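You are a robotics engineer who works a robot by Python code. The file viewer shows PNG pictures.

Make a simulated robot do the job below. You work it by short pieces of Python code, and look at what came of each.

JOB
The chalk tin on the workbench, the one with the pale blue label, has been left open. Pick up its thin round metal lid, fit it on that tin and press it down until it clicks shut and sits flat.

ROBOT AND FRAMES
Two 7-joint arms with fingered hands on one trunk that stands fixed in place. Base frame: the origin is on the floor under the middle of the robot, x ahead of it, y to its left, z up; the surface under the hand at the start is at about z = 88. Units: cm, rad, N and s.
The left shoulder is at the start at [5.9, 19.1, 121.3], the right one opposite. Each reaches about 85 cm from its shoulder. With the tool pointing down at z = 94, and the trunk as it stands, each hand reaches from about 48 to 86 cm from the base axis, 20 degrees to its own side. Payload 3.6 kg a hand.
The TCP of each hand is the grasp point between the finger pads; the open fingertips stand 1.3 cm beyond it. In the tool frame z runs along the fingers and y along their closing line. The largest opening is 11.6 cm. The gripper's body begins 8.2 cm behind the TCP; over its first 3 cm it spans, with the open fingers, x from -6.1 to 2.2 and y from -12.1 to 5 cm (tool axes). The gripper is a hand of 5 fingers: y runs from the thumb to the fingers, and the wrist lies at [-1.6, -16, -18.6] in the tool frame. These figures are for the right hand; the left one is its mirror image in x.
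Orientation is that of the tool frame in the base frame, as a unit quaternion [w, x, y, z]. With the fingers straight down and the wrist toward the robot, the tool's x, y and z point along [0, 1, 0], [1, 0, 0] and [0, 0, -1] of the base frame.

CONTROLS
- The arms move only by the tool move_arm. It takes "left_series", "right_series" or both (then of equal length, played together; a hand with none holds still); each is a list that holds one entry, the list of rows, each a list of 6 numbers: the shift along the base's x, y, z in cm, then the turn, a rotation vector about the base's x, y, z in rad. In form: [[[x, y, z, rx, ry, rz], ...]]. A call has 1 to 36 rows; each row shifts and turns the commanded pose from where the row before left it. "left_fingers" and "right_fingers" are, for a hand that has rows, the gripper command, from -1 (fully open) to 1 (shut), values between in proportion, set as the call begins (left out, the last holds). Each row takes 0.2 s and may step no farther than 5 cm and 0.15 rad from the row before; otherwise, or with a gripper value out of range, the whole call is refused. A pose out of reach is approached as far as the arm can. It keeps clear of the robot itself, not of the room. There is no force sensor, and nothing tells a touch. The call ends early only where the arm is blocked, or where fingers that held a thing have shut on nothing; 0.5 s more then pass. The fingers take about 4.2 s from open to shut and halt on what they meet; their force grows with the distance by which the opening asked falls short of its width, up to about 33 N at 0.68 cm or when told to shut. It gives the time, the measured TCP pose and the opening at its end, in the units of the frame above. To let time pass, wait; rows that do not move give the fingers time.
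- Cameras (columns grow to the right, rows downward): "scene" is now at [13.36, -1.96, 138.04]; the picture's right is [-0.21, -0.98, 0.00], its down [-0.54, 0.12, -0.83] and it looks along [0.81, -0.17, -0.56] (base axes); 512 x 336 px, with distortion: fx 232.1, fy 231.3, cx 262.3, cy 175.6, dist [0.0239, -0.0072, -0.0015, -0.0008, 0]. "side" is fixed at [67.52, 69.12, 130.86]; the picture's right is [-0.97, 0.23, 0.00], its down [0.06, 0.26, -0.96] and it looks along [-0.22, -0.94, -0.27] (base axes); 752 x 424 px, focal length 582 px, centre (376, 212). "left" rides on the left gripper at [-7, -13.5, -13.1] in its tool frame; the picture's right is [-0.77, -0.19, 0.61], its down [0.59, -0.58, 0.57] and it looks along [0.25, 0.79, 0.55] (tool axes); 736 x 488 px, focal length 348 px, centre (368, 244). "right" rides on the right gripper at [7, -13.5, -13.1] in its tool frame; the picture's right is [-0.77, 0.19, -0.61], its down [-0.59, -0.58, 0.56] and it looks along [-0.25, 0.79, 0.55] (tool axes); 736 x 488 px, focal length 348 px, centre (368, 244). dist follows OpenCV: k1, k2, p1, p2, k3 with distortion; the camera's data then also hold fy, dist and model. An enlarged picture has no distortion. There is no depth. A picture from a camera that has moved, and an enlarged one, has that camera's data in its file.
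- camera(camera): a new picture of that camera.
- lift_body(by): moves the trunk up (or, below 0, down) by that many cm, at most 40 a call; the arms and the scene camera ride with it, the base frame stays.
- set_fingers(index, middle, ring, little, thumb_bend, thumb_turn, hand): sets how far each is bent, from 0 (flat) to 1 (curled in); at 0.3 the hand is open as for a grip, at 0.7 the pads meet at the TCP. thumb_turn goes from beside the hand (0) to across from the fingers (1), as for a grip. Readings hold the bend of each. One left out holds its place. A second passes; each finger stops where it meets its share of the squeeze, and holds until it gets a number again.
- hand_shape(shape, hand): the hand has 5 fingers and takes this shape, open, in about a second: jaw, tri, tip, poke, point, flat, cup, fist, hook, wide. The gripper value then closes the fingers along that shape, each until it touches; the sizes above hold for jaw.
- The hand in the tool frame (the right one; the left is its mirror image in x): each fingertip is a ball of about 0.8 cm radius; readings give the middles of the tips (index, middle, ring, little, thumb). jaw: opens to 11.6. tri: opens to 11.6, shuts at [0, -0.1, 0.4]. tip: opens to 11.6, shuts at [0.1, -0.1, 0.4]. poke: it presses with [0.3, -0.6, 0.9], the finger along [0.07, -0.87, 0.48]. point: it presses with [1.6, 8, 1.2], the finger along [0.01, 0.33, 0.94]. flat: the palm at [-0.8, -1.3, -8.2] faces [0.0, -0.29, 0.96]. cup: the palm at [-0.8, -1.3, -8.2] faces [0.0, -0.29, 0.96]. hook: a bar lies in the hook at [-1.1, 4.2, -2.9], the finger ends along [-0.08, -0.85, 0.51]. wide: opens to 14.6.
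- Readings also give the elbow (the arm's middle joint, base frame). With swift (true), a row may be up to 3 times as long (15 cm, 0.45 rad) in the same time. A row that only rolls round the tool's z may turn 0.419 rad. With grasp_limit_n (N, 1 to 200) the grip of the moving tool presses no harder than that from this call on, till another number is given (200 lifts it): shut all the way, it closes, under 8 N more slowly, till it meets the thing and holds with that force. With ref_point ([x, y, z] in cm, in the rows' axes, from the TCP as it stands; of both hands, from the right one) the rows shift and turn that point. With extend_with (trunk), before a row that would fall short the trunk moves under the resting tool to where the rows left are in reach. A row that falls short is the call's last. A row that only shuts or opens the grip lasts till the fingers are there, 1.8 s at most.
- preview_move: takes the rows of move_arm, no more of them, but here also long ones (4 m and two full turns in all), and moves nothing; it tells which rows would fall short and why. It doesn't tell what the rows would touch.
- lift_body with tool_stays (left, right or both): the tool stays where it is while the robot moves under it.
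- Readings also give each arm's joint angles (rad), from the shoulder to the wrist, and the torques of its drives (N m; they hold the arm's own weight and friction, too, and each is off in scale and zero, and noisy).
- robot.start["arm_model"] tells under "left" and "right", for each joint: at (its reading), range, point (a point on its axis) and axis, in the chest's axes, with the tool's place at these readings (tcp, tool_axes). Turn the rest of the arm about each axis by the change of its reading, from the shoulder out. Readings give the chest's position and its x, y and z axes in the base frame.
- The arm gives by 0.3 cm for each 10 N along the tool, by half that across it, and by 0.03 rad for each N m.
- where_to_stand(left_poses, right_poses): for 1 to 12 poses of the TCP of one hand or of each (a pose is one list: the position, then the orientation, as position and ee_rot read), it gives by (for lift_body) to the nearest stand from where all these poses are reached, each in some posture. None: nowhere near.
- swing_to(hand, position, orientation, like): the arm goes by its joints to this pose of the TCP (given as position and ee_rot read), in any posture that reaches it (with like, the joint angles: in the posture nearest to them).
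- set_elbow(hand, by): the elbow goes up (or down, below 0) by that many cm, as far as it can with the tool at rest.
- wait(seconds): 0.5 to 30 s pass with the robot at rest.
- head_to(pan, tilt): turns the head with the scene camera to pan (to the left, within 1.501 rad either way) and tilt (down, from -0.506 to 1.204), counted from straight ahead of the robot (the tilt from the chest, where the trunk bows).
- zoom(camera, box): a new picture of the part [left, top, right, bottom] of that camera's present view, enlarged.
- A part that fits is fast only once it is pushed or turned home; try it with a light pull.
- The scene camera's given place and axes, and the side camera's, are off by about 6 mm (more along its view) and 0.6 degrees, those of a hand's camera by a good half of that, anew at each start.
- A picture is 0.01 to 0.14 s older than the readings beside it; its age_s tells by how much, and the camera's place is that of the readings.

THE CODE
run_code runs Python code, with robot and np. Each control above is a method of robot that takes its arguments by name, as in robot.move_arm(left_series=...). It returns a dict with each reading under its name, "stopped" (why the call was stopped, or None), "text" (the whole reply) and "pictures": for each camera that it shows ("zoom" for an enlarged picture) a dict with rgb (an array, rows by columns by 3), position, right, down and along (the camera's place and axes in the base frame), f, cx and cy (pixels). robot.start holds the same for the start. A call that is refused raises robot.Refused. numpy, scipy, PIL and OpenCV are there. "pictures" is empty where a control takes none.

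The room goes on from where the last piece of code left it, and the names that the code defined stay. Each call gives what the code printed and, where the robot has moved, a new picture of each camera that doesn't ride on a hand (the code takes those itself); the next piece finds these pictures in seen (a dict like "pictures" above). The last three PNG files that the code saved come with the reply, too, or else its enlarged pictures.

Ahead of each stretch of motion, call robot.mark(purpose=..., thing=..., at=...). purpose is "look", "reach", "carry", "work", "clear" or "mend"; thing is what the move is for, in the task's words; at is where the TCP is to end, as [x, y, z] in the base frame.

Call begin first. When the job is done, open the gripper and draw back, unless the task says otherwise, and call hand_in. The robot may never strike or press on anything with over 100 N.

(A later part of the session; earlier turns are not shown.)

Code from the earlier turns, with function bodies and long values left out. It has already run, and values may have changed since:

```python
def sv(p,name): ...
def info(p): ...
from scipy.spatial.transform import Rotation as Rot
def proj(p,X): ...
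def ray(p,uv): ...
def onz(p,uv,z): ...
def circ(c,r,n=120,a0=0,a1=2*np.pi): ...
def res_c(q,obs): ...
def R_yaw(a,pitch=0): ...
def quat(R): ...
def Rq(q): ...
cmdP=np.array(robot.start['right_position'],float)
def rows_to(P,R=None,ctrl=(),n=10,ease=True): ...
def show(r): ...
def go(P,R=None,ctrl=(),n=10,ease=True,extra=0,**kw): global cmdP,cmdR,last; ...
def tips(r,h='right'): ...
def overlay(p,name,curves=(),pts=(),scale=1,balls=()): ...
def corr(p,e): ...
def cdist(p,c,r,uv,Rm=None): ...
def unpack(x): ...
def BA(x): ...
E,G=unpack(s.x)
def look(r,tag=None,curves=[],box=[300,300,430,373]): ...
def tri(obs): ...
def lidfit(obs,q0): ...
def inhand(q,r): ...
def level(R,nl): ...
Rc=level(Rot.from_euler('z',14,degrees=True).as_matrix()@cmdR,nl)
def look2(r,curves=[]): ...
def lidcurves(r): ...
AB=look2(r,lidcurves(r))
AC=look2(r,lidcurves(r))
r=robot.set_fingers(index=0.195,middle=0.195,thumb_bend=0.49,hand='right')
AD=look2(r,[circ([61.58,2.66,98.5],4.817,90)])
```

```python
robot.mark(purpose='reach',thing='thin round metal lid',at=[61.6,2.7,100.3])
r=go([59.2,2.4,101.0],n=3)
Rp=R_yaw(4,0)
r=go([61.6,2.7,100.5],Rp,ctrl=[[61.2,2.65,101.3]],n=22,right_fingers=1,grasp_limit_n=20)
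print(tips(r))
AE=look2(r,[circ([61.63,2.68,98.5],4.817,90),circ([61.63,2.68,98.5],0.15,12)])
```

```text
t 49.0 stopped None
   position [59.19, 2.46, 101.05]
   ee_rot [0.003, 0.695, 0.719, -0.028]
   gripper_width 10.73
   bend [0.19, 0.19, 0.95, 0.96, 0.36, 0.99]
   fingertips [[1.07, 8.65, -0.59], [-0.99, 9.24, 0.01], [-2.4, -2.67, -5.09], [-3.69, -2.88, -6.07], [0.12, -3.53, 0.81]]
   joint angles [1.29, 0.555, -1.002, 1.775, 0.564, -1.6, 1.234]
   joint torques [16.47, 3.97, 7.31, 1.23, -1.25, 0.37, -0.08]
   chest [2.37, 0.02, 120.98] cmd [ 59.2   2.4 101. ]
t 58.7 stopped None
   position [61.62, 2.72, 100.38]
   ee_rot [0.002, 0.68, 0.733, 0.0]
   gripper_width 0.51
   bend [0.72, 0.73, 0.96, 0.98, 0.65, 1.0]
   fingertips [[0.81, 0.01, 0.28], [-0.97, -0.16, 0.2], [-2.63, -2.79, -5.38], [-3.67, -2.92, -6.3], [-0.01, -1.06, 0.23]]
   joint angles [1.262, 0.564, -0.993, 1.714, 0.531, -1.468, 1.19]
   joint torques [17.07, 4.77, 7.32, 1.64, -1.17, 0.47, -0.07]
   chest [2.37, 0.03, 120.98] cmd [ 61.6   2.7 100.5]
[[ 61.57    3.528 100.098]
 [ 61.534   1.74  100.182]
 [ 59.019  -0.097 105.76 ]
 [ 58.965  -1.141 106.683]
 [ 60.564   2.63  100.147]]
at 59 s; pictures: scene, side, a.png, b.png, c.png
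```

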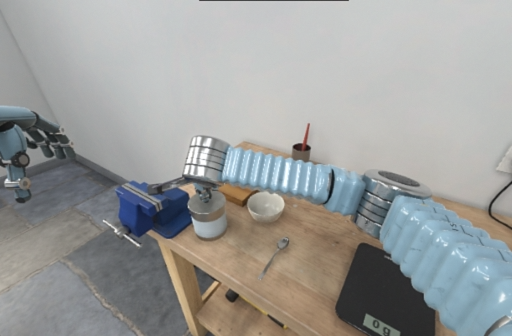

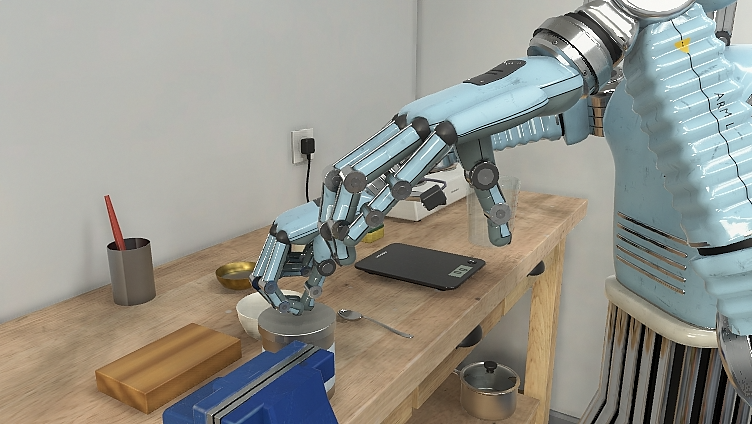

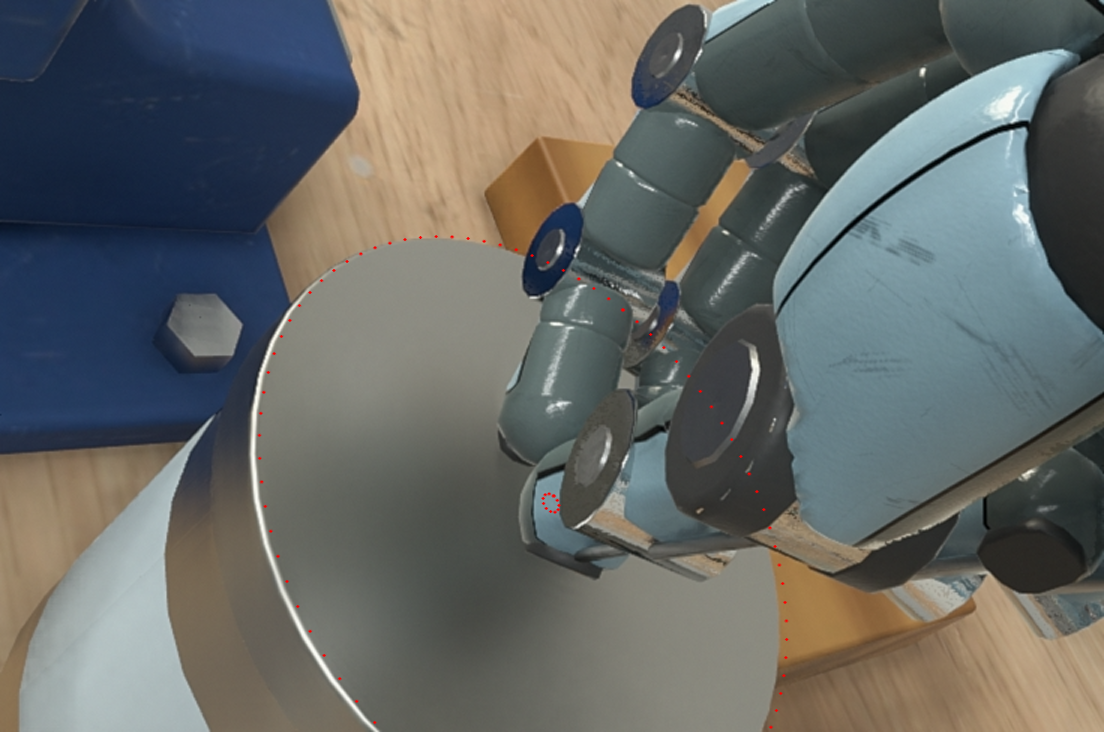

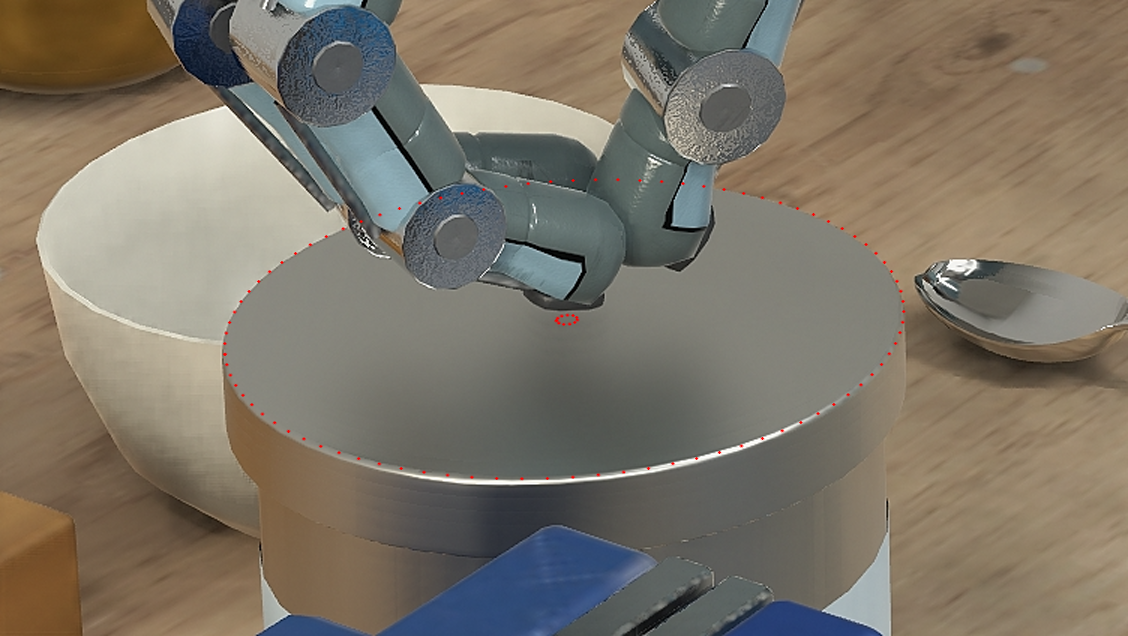

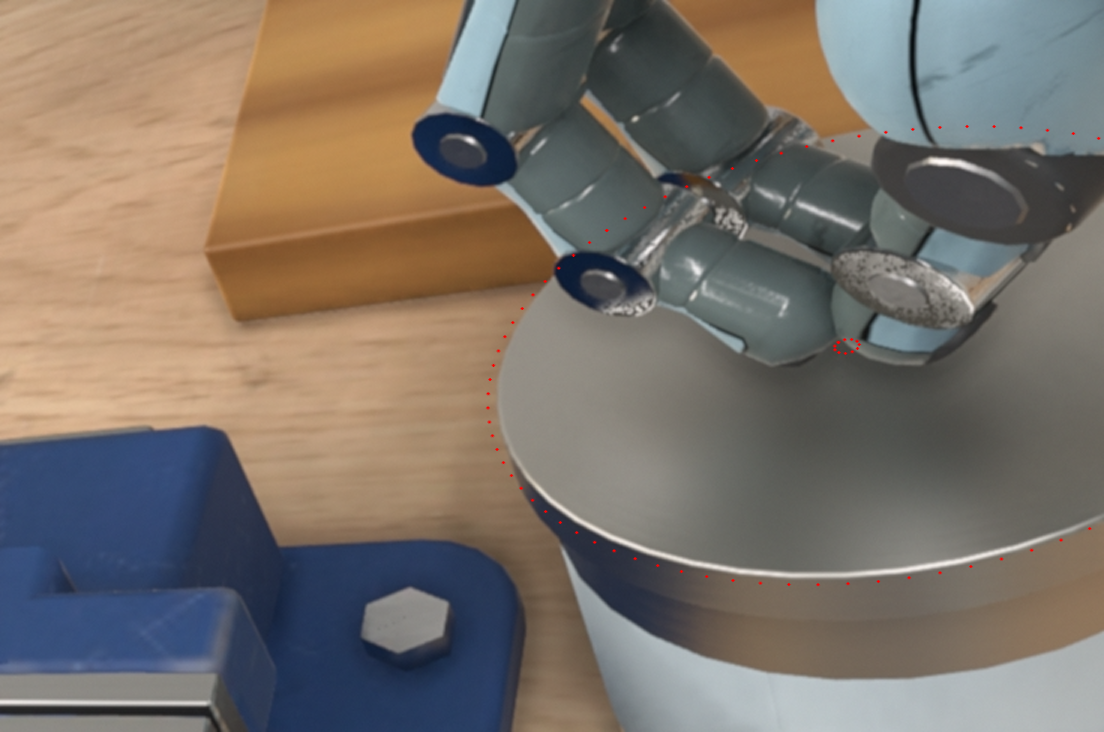

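```python
robot.mark(purpose='work',thing='thin round metal lid',at=[61.85,2.7,99.1])
def jac(r,h='right'):
    m=robot.start['arm_model'][h]; q=np.array(r[h+'_joint angles'])-m['at']; Rm=np.eye(3); t=np.zeros(3); ax=[];pt=[]
    for i in range(7):
        a=Rm@np.array(m['axis'][i]); p=Rm@np.array(m['point'][i])+t; ax.append(a); pt.append(p)
        Ri=Rot.from_rotvec(a*q[i]).as_matrix(); Rm=Ri@Rm; t=Ri@(t-p)+p
    tcp=Rm@np.array(m['tcp'])+t; Cx=np.array(r['chest axes']).T
    return Cx@np.array([np.cross(a,(tcp-p)/100) for a,p in zip(ax,pt)]).T
def force(r,r0): return np.linalg.lstsq(jac(r).T,np.array(r['right_joint torques'])-r0['right_joint torques'],rcond=None)[0]
r=go([61.85,2.7,98.4],ctrl=[[61.9,2.7,100.2]],n=8,extra=1)
print(tips(r),'force',force(r,AE['r']))
AF=look2(r,[circ([61.63,2.68,98.5],4.817,90),circ([61.63,2.68,97.32],4.817,90)])
```

```text
t 60.6 stopped None
   position [61.76, 2.72, 99.45]
   ee_rot [0.002, 0.681, 0.733, 0.004]
   gripper_width 0.33
   bend [0.73, 0.73, 1.0, 1.0, 0.65, 1.0]
   fingertips [[0.78, -0.14, 0.3], [-0.95, -0.06, 0.17], [-2.7, -2.52, -6.49], [-3.86, -2.63, -7.1], [-0.02, -0.86, 0.02]]
   joint angles [1.241, 0.557, -0.998, 1.7, 0.506, -1.442, 1.192]
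   joint torques [8.77, 3.1, 1.5, -0.68, 0.68, -0.14, -0.25]
   chest [2.12, 0.06, 120.97] cmd [61.85  2.7  98.4 ]
[[ 61.566   3.489  99.151]
 [ 61.771   1.769  99.277]
 [ 59.391  -0.178 105.911]
 [ 59.361  -1.345 106.517]
 [ 60.904   2.637  99.423]] force [  3.238   2.182 -16.626]
at 61 s; pictures: scene, side, a.png, b.png, c.png
```

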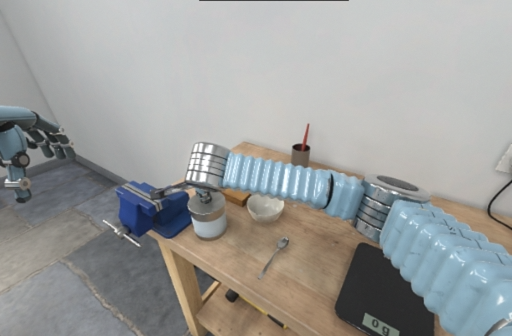

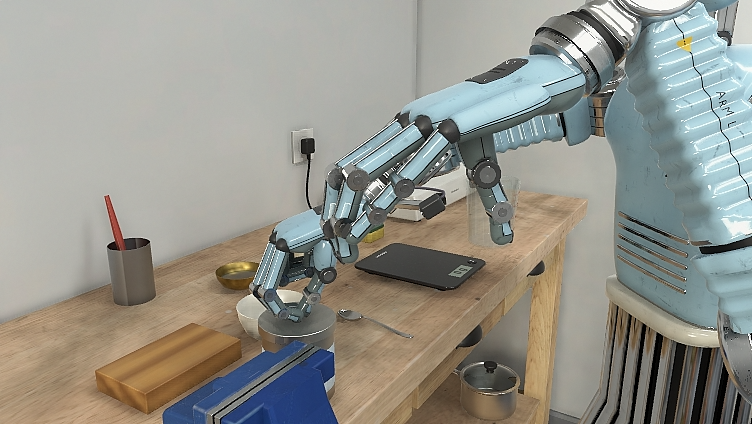

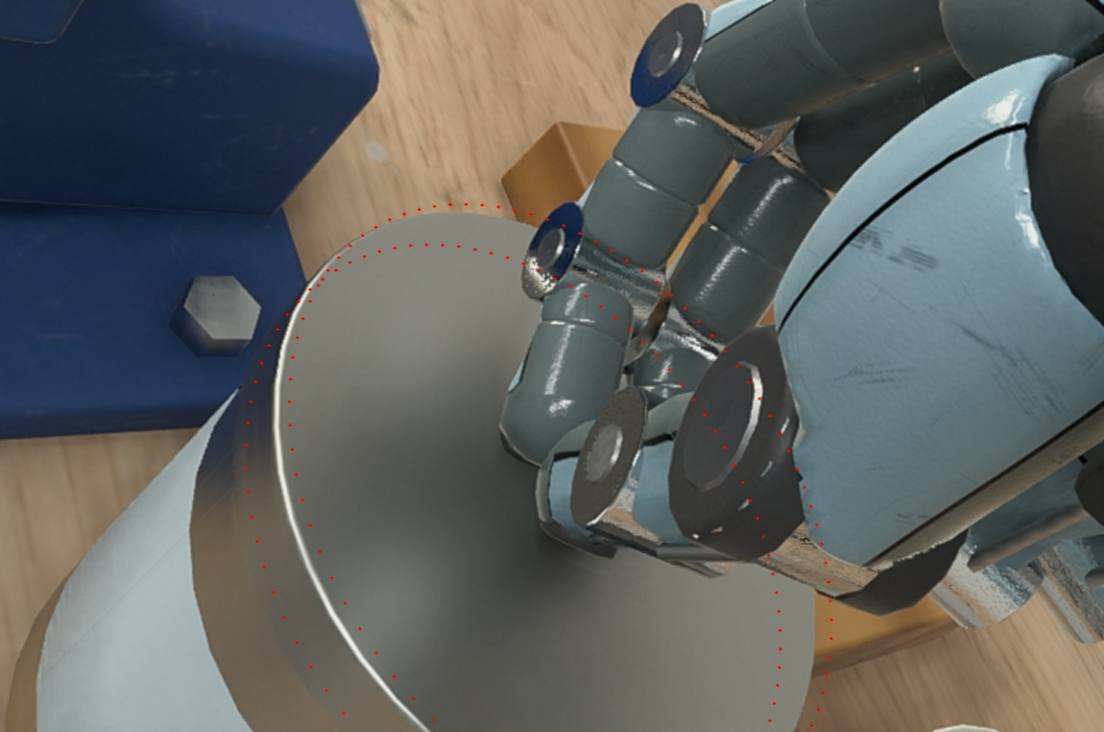

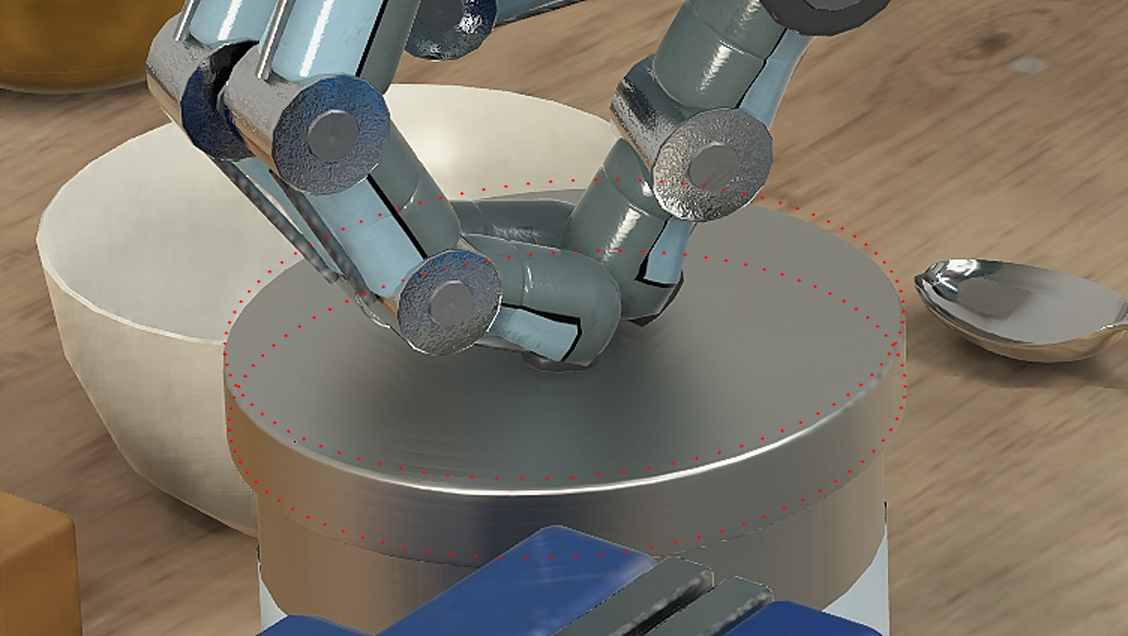

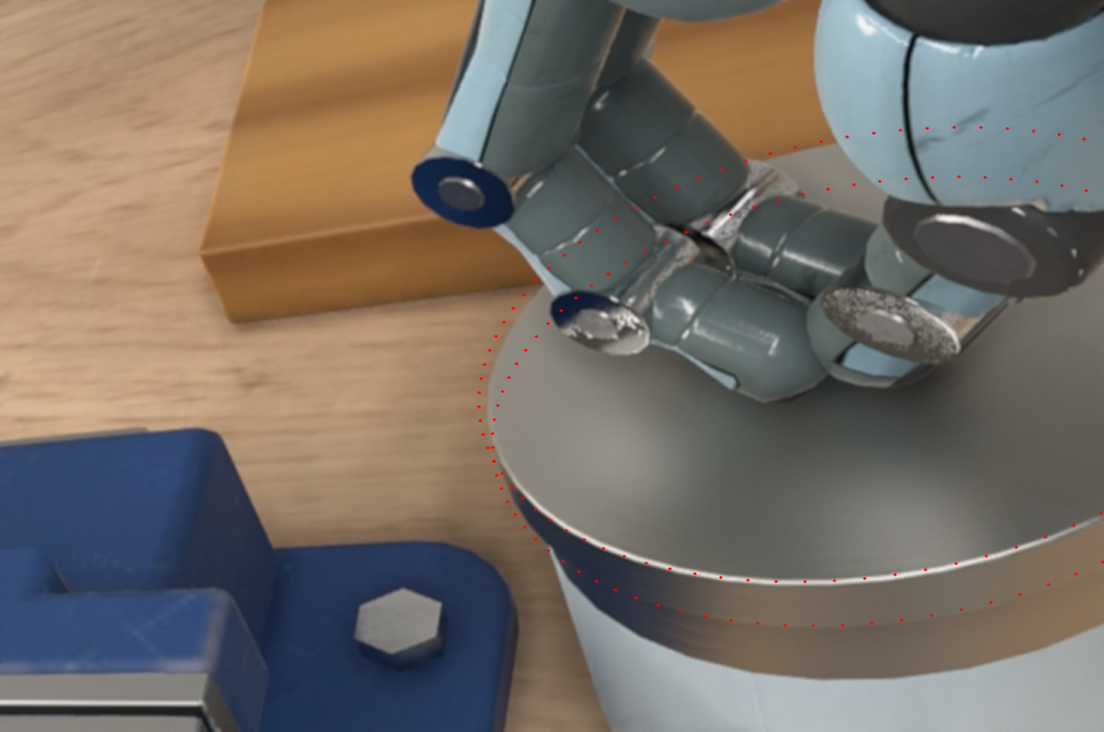

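```python
def edge_row(X,cols=(300,330,360,390),lo=305,hi=345):
    g=X['sd']['rgb'].astype(float).mean(2); out=[]
    for c in cols:
        v=g[lo:hi,c-3:c+4].mean(1); i=np.argmax(v); w=np.clip(v[i-3:i+4]-v[i-5],0,None); out.append(lo+(w*np.arange(i-3,i+4)).sum()/w.sum())
    return np.array(out)
r=go(cmdP+[0,0,-1.15],n=5,extra=1)
print(tips(r),'force',force(r,AE['r']))
AG=look2(r,[circ([61.63,2.68,98.5],4.817,90),circ([61.63,2.68,97.32],4.817,90)])
for n_,X in (('AB',AB),('AC',AC),('AD',AD),('AE',AE),('AF',AF),('AG',AG)): print(n_,edge_row(X))
print(proj(corr(AG['sd'],E['side']),[[62,7.5,98.5],[62,7.5,98.4]]))
```

```text
t 61.9 stopped None
   position [61.79, 2.77, 99.42]
   ee_rot [0.001, 0.681, 0.732, 0.006]
   gripper_width 0.35
   bend [0.73, 0.73, 1.0, 1.0, 0.65, 1.0]
   fingertips [[0.78, -0.14, 0.3], [-1.06, -0.08, 0.28], [-2.7, -2.52, -6.49], [-3.9, -2.64, -7.25], [-0.02, -0.86, 0.02]]
   joint angles [1.236, 0.553, -0.997, 1.693, 0.499, -1.435, 1.192]
   joint torques [0.32, 0.79, -4.49, -3.32, 2.55, -0.79, -0.41]
   chest [2.07, -0.09, 120.99] cmd [61.85  2.7  97.25]
[[ 61.597   3.54   99.124]
 [ 61.789   1.709  99.132]
 [ 59.409  -0.153 105.866]
 [ 59.368  -1.364 106.616]
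 [ 60.934   2.688  99.391]] force [  7.856   5.689 -34.38 ]
AB [312.086 313.687 313.08  310.868]
AC [318.811 320.908 320.754 318.713]
AD [319.424 321.007 320.772 318.615]
AE [319.381 320.933 320.654 318.567]
AF [326.34  327.959 327.695 325.546]
AG [328.372 329.836 329.243 327.108]
[[384.756 318.256]
 [384.926 322.751]]
at 62 s; pictures: scene, side, a.png, b.png, c.png
```

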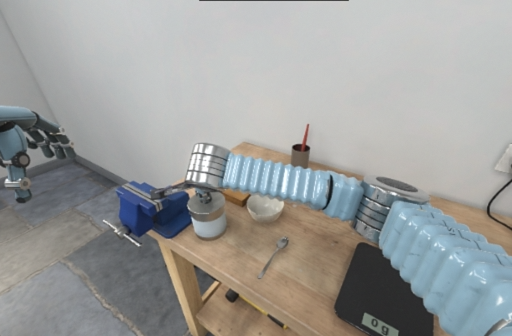

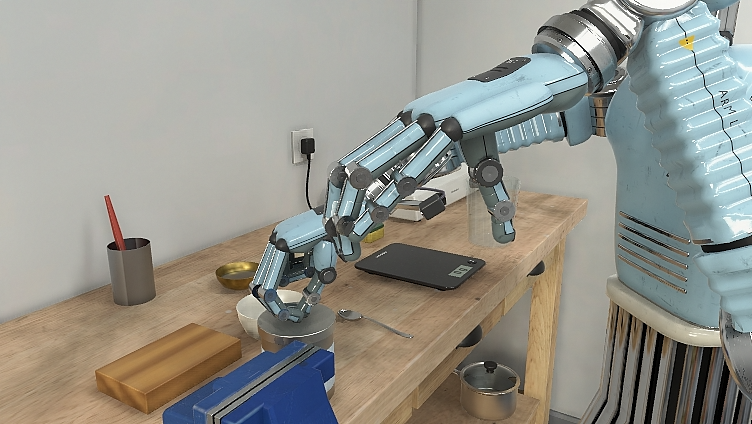

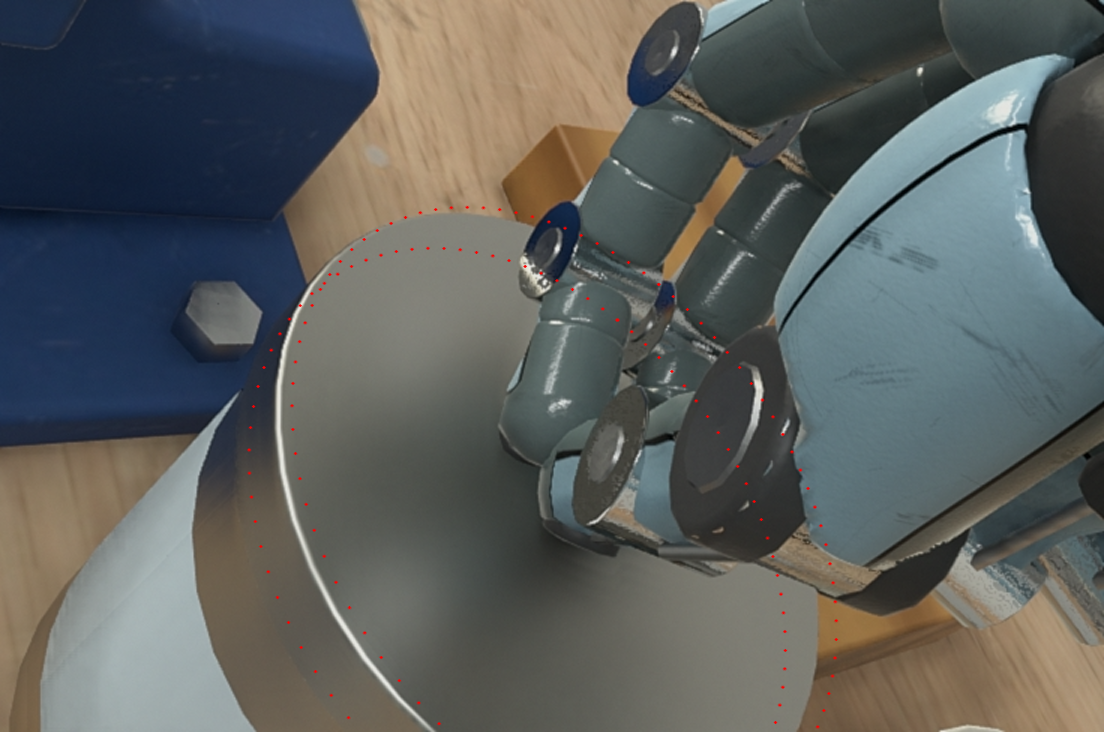

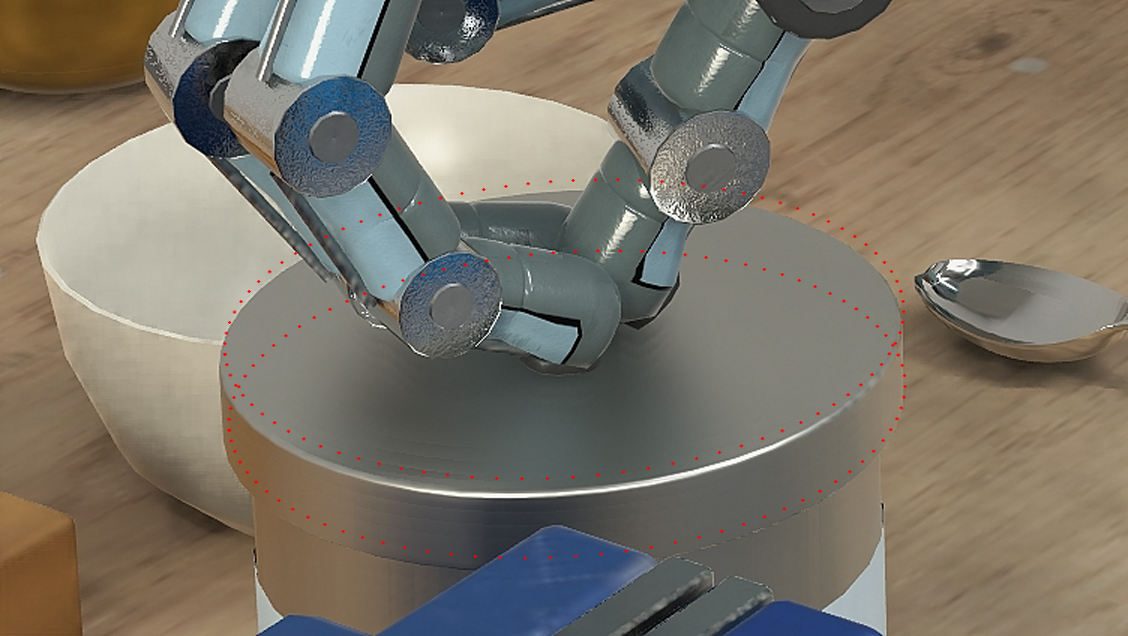

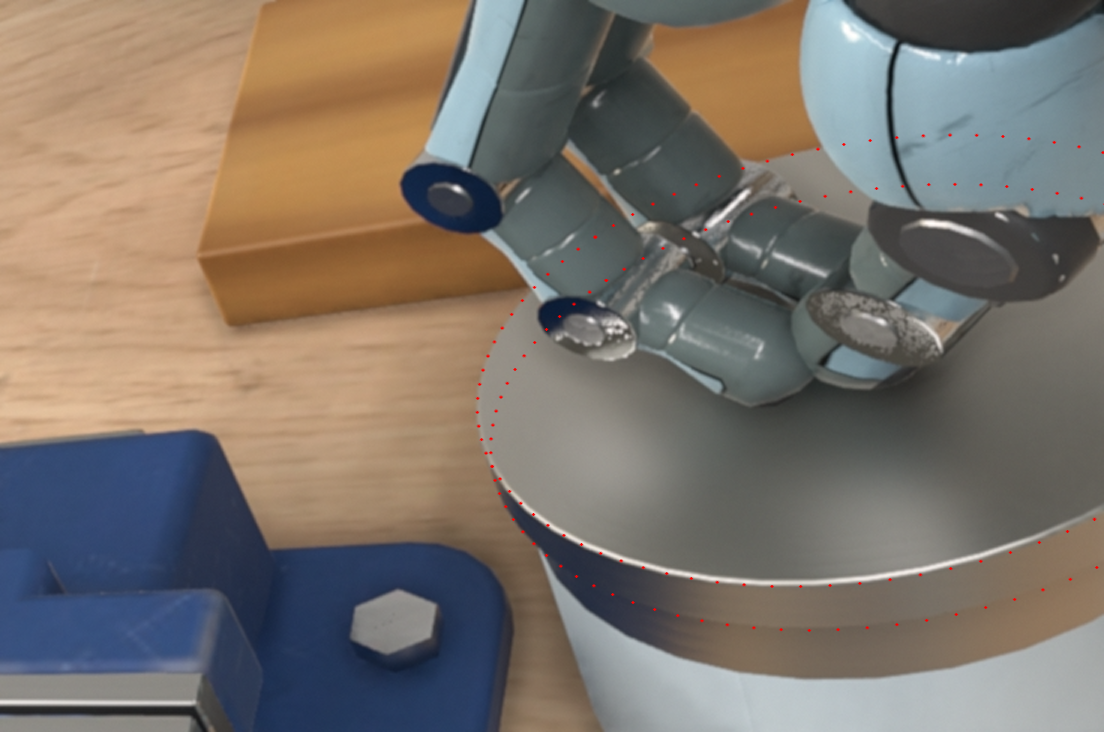

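```python
robot.mark(purpose='clear',thing='thin round metal lid',at=[61.7,2.7,100.8])
r=go([61.7,2.7,100.9],n=6)
AH=look2(r,[circ([61.63,2.68,98.5],4.817,90),circ([61.63,2.68,97.32],4.817,90)])
for n_,X in (('AE',AE),('AF',AF),('AG',AG),('AH',AH)): print(n_,edge_row(X))
```

```text
t 63.6 stopped None
   position [61.6, 2.72, 100.88]
   ee_rot [0.0, 0.683, 0.73, -0.002]
   gripper_width 0.29
   bend [0.72, 0.73, 1.0, 1.0, 0.65, 1.0]
   fingertips [[0.91, -0.08, 0.23], [-1.06, -0.08, 0.28], [-2.7, -2.52, -6.49], [-3.9, -2.64, -7.25], [-0.02, -0.86, 0.02]]
   joint angles [1.278, 0.565, -0.991, 1.71, 0.545, -1.477, 1.196]
   joint torques [17.54, 3.84, 7.18, 1.24, -1.17, 0.49, -0.12]
   chest [2.4, 0.03, 120.88] cmd [ 61.7   2.7 100.9]
AE [319.381 320.933 320.654 318.567]
AF [326.34  327.959 327.695 325.546]
AG [328.372 329.836 329.243 327.108]
AH [326.586 328.049 327.634 325.5  ]
at 64 s; pictures: scene, side, a.png, b.png, c.png
```

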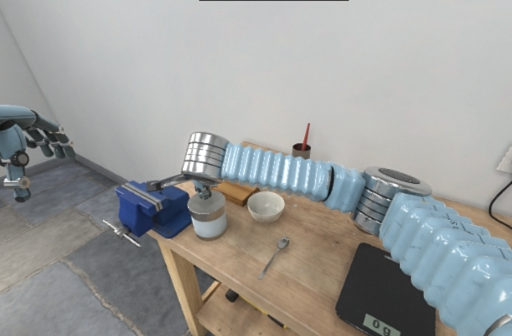

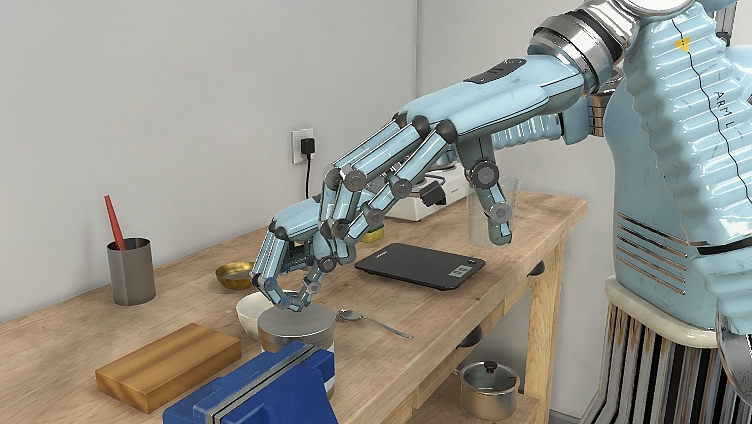

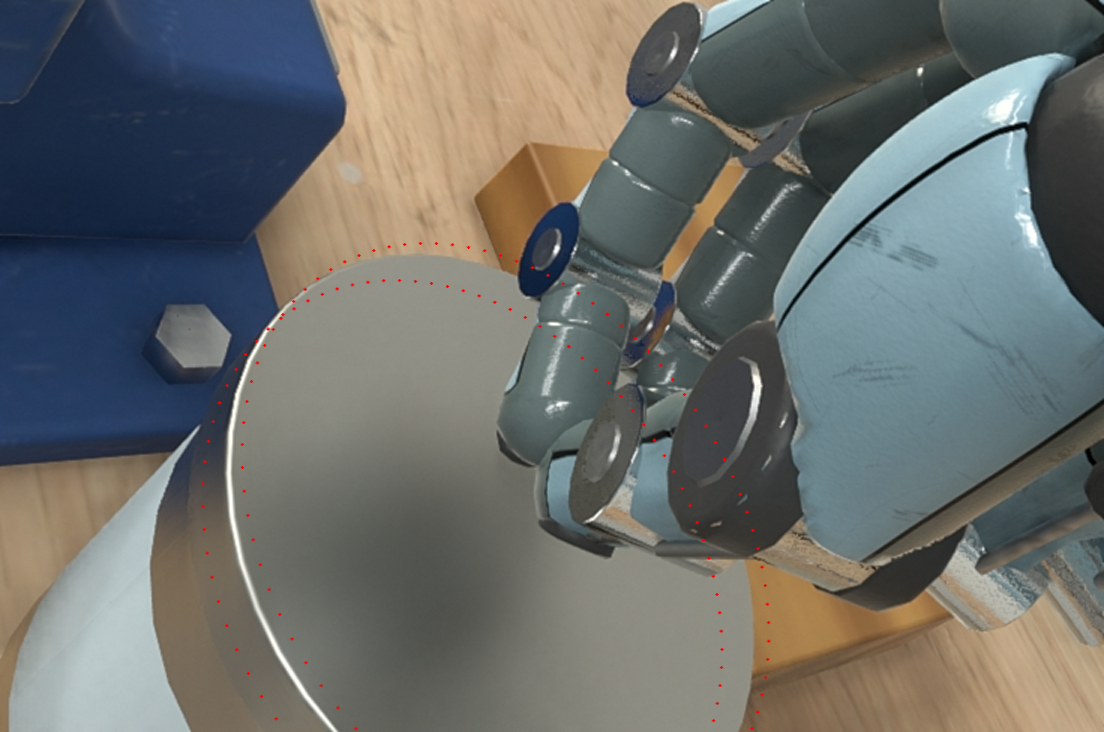

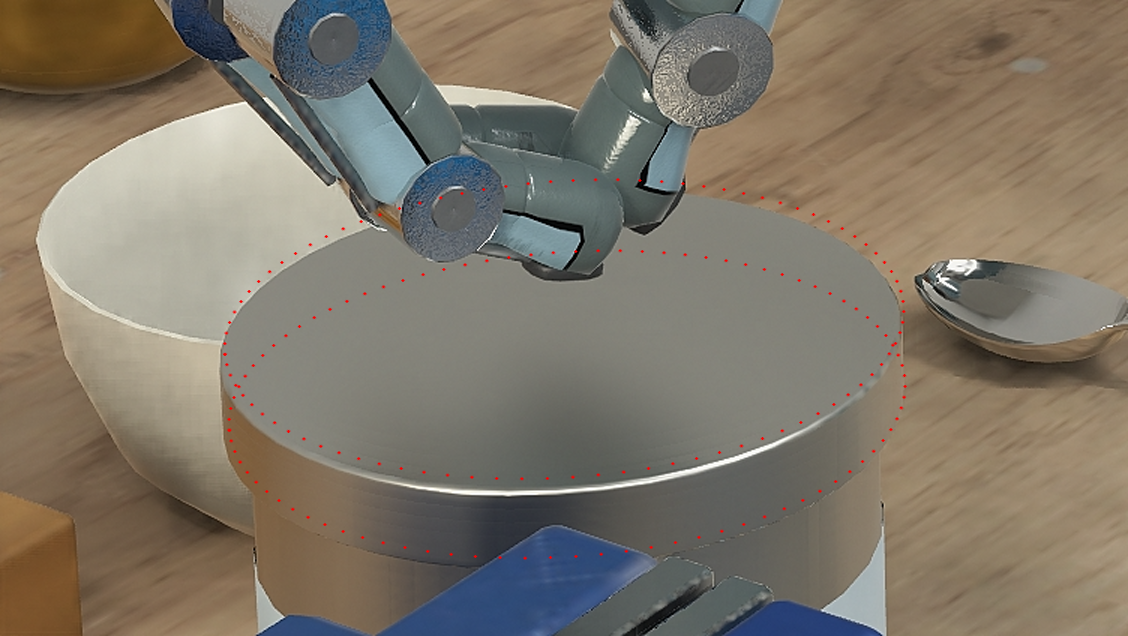

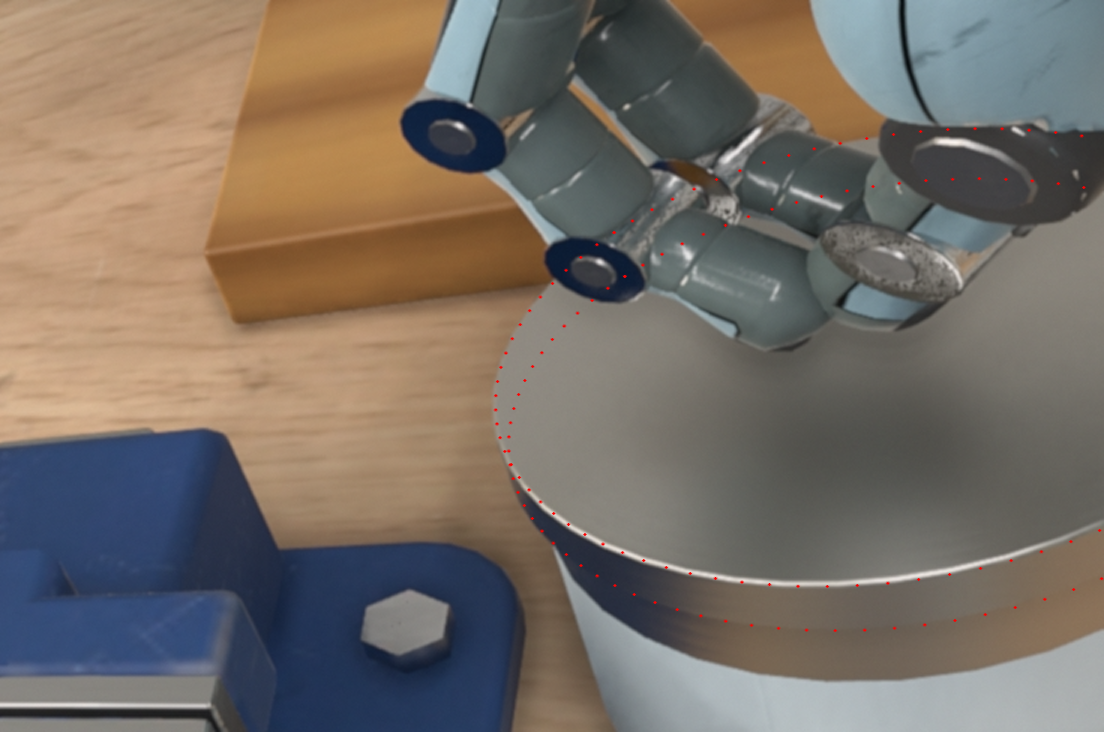

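```python
robot.mark(purpose='reach',thing='thin round metal lid',at=[59.15,2.45,98.6])
r=robot.set_fingers(index=0.195,middle=0.195,thumb_bend=0.49,hand='right'); show(r)
r=go([59.15,2.45,100.7],Rc,ctrl=[[60.3,2.6,101.2]],n=20,grasp_limit_n=10)
print(tips(r))
AI=look2(r,[circ([61.66,2.74,98.35],4.817,90)])
```

```text
t 64.9 stopped None
   position [61.72, 2.64, 100.75]
   ee_rot [0.0, 0.683, 0.73, -0.002]
   gripper_width 3.65
   bend [0.52, 0.53, 1.0, 1.0, 0.69, 1.0]
   fingertips [[0.68, 3.31, 0.89], [-0.99, 3.11, 1.07], [-2.62, -2.35, -6.85], [-3.88, -2.58, -7.37], [-0.06, -1.87, 0.58]]
   joint angles [1.276, 0.567, -0.991, 1.712, 0.545, -1.475, 1.194]
   joint torques [17.29, 4.48, 7.44, 1.53, -1.2, 0.47, -0.09]
   chest [2.41, 0.03, 120.88] cmd [ 61.7   2.7 100.9]
t 69.4 stopped None
   position [59.1, 2.36, 100.75]
   ee_rot [0.001, 0.693, 0.721, -0.027]
   gripper_width 10.26
   bend [0.2, 0.19, 1.0, 1.0, 0.36, 1.0]
   fingertips [[1.0, 8.43, -0.51], [-1.01, 9.27, -0.11], [-2.62, -2.35, -6.85], [-3.88, -2.58, -7.37], [-0.28, -3.05, 0.69]]
   joint angles [1.279, 0.559, -0.998, 1.78, 0.557, -1.592, 1.229]
   joint torques [17.35, 3.75, 7.18, 1.32, -1.19, 0.4, -0.09]
   chest [2.41, 0.03, 120.88] cmd [ 59.15   2.45 100.7 ]
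[[ 67.496   3.706 100.904]
 [ 68.401   1.716 100.551]
 [ 57.105  -0.071 107.78 ]
 [ 56.945  -1.317 108.357]
 [ 56.041   1.934 100.186]]
at 69 s; pictures: scene, side, a.png, b.png, c.png
```

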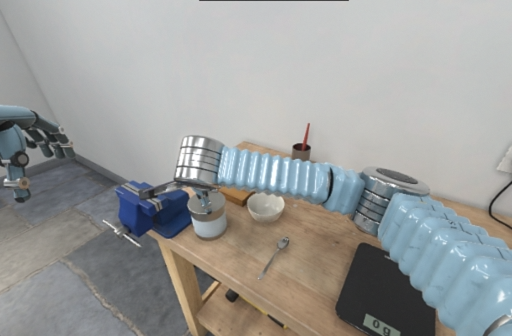

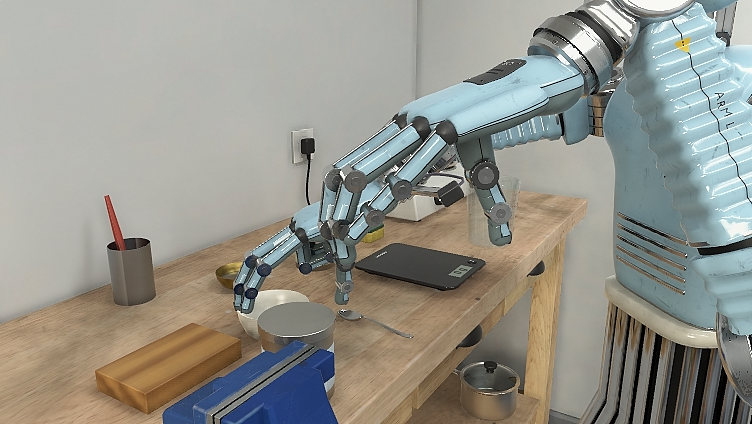

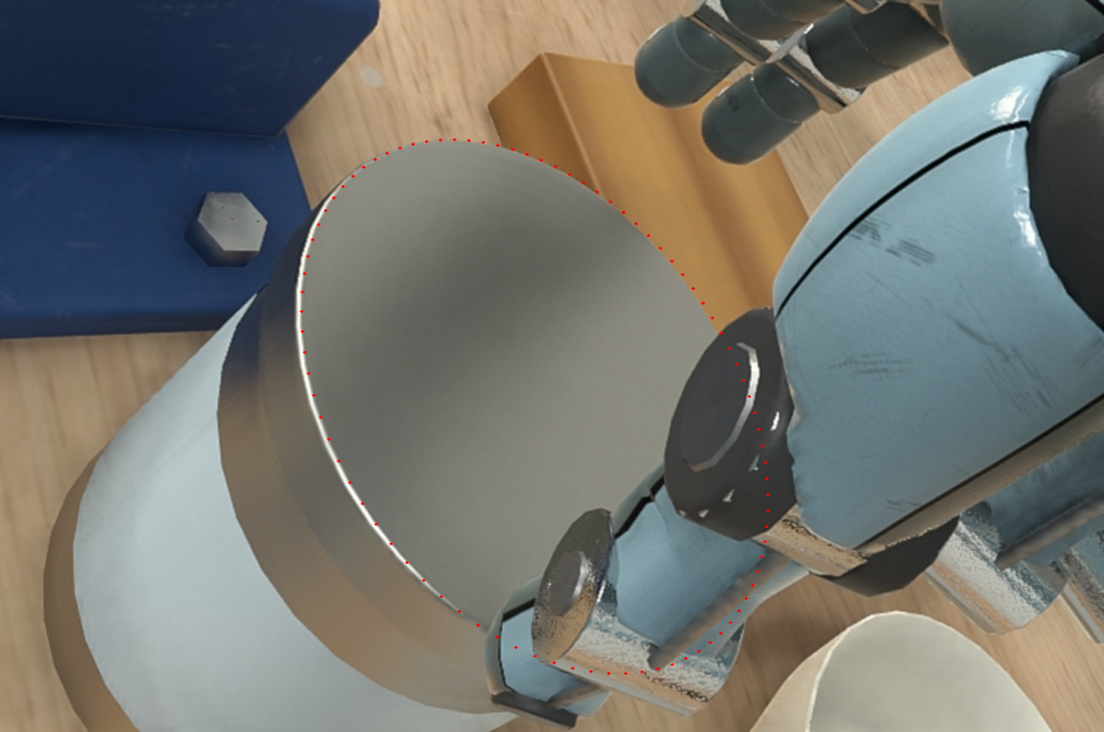

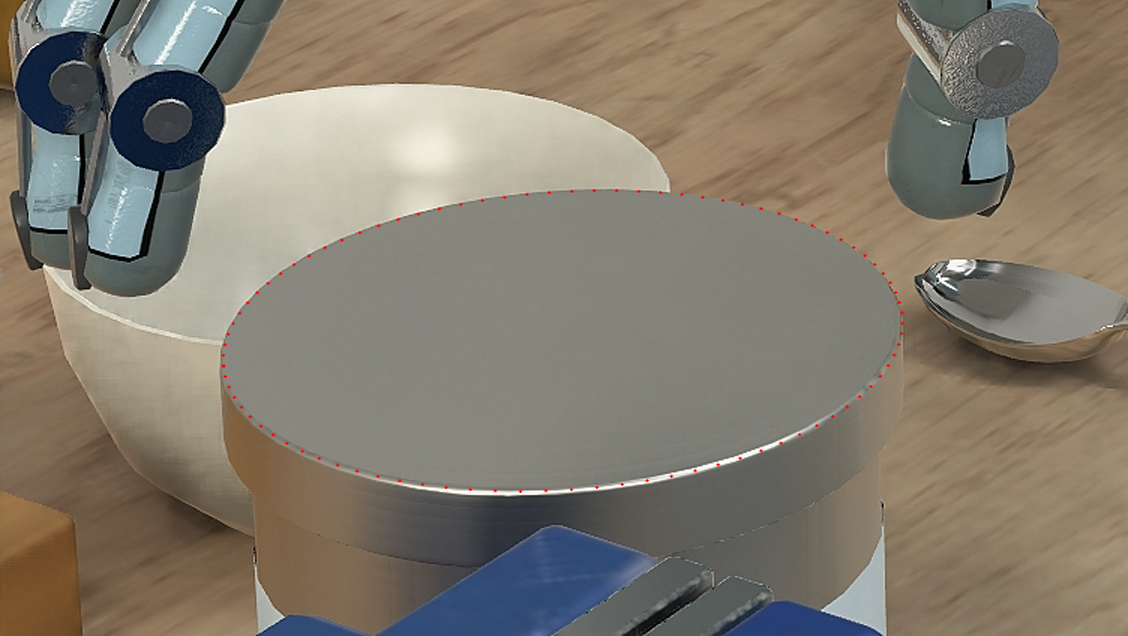

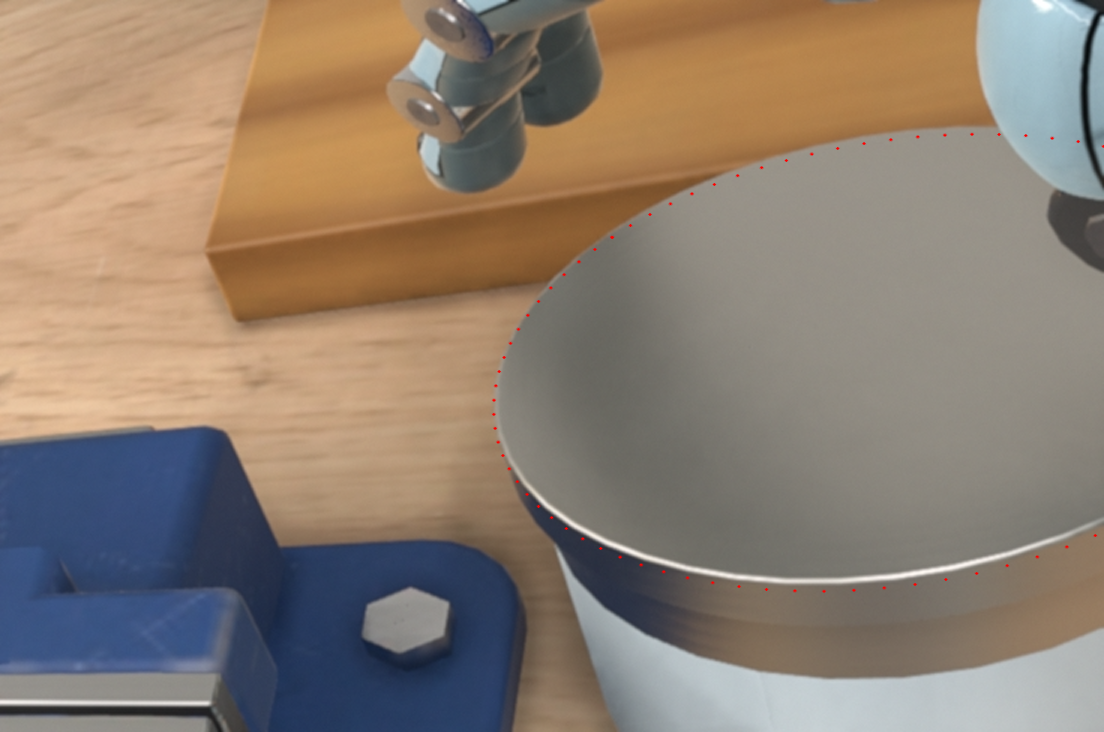

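```python
r=go([58.9,2.85,98.5],ctrl=[[58.85,2.9,100.3]],n=6); print(tips(r))
r=robot.set_fingers(index=0.28,middle=0.28,hand='right'); show(r); print(tips(r))
AJ=look2(r,[circ([61.66,2.74,98.35],4.817,90)])
AJ['base']=robot.zoom(camera='scene',box=[166,190,251,246])['pictures']['zoom']
AJ['base2']=robot.zoom(camera='side',box=[220,300,410,407])['pictures']['zoom']
```

```text
t 70.9 stopped None
   position [58.92, 2.8, 98.46]
   ee_rot [0.001, 0.692, 0.721, -0.028]
   gripper_width 10.12
   bend [0.19, 0.19, 1.0, 1.0, 0.36, 1.0]
   fingertips [[1.01, 8.69, -0.55], [-1.01, 9.27, -0.11], [-2.62, -2.35, -6.85], [-3.88, -2.58, -7.37], [-0.3, -2.99, 0.68]]
   joint angles [1.244, 0.539, -1.025, 1.77, 0.513, -1.569, 1.246]
   joint torques [16.77, 3.59, 7.1, 1.42, -1.31, 0.44, -0.09]
   chest [2.4, 0.03, 120.88] cmd [58.9   2.85 98.5 ]
[[ 67.575   4.181  98.63 ]
 [ 68.222   2.169  98.249]
 [ 56.939   0.376 105.496]
 [ 56.781  -0.869 106.075]
 [ 55.922   2.352  97.91 ]]
t 72.0 stopped None
   position [58.99, 2.82, 98.51]
   ee_rot [0.003, 0.693, 0.721, -0.025]
   gripper_width 9.47
   bend [0.23, 0.24, 1.0, 1.0, 0.7, 1.0]
   fingertips [[1.01, 7.81, -0.01], [-0.92, 8.09, 0.44], [-2.62, -2.35, -6.85], [-3.88, -2.58, -7.37], [-0.23, -2.99, 0.72]]
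   joint angles [1.244, 0.539, -1.025, 1.772, 0.51, -1.569, 1.248]
   joint torques [15.79, 4.12, 6.43, 2.0, -0.82, 0.2, -0.1]
   chest [2.4, 0.03, 120.88] cmd [58.9   2.85 98.5 ]
[[ 66.75    4.133  98.232]
 [ 67.093   2.199  97.849]
 [ 56.956   0.388 105.528]
 [ 56.792  -0.858 106.104]
 [ 55.991   2.445  97.895]]
at 72 s; pictures: scene, side, a.png, b.png, c.png
```

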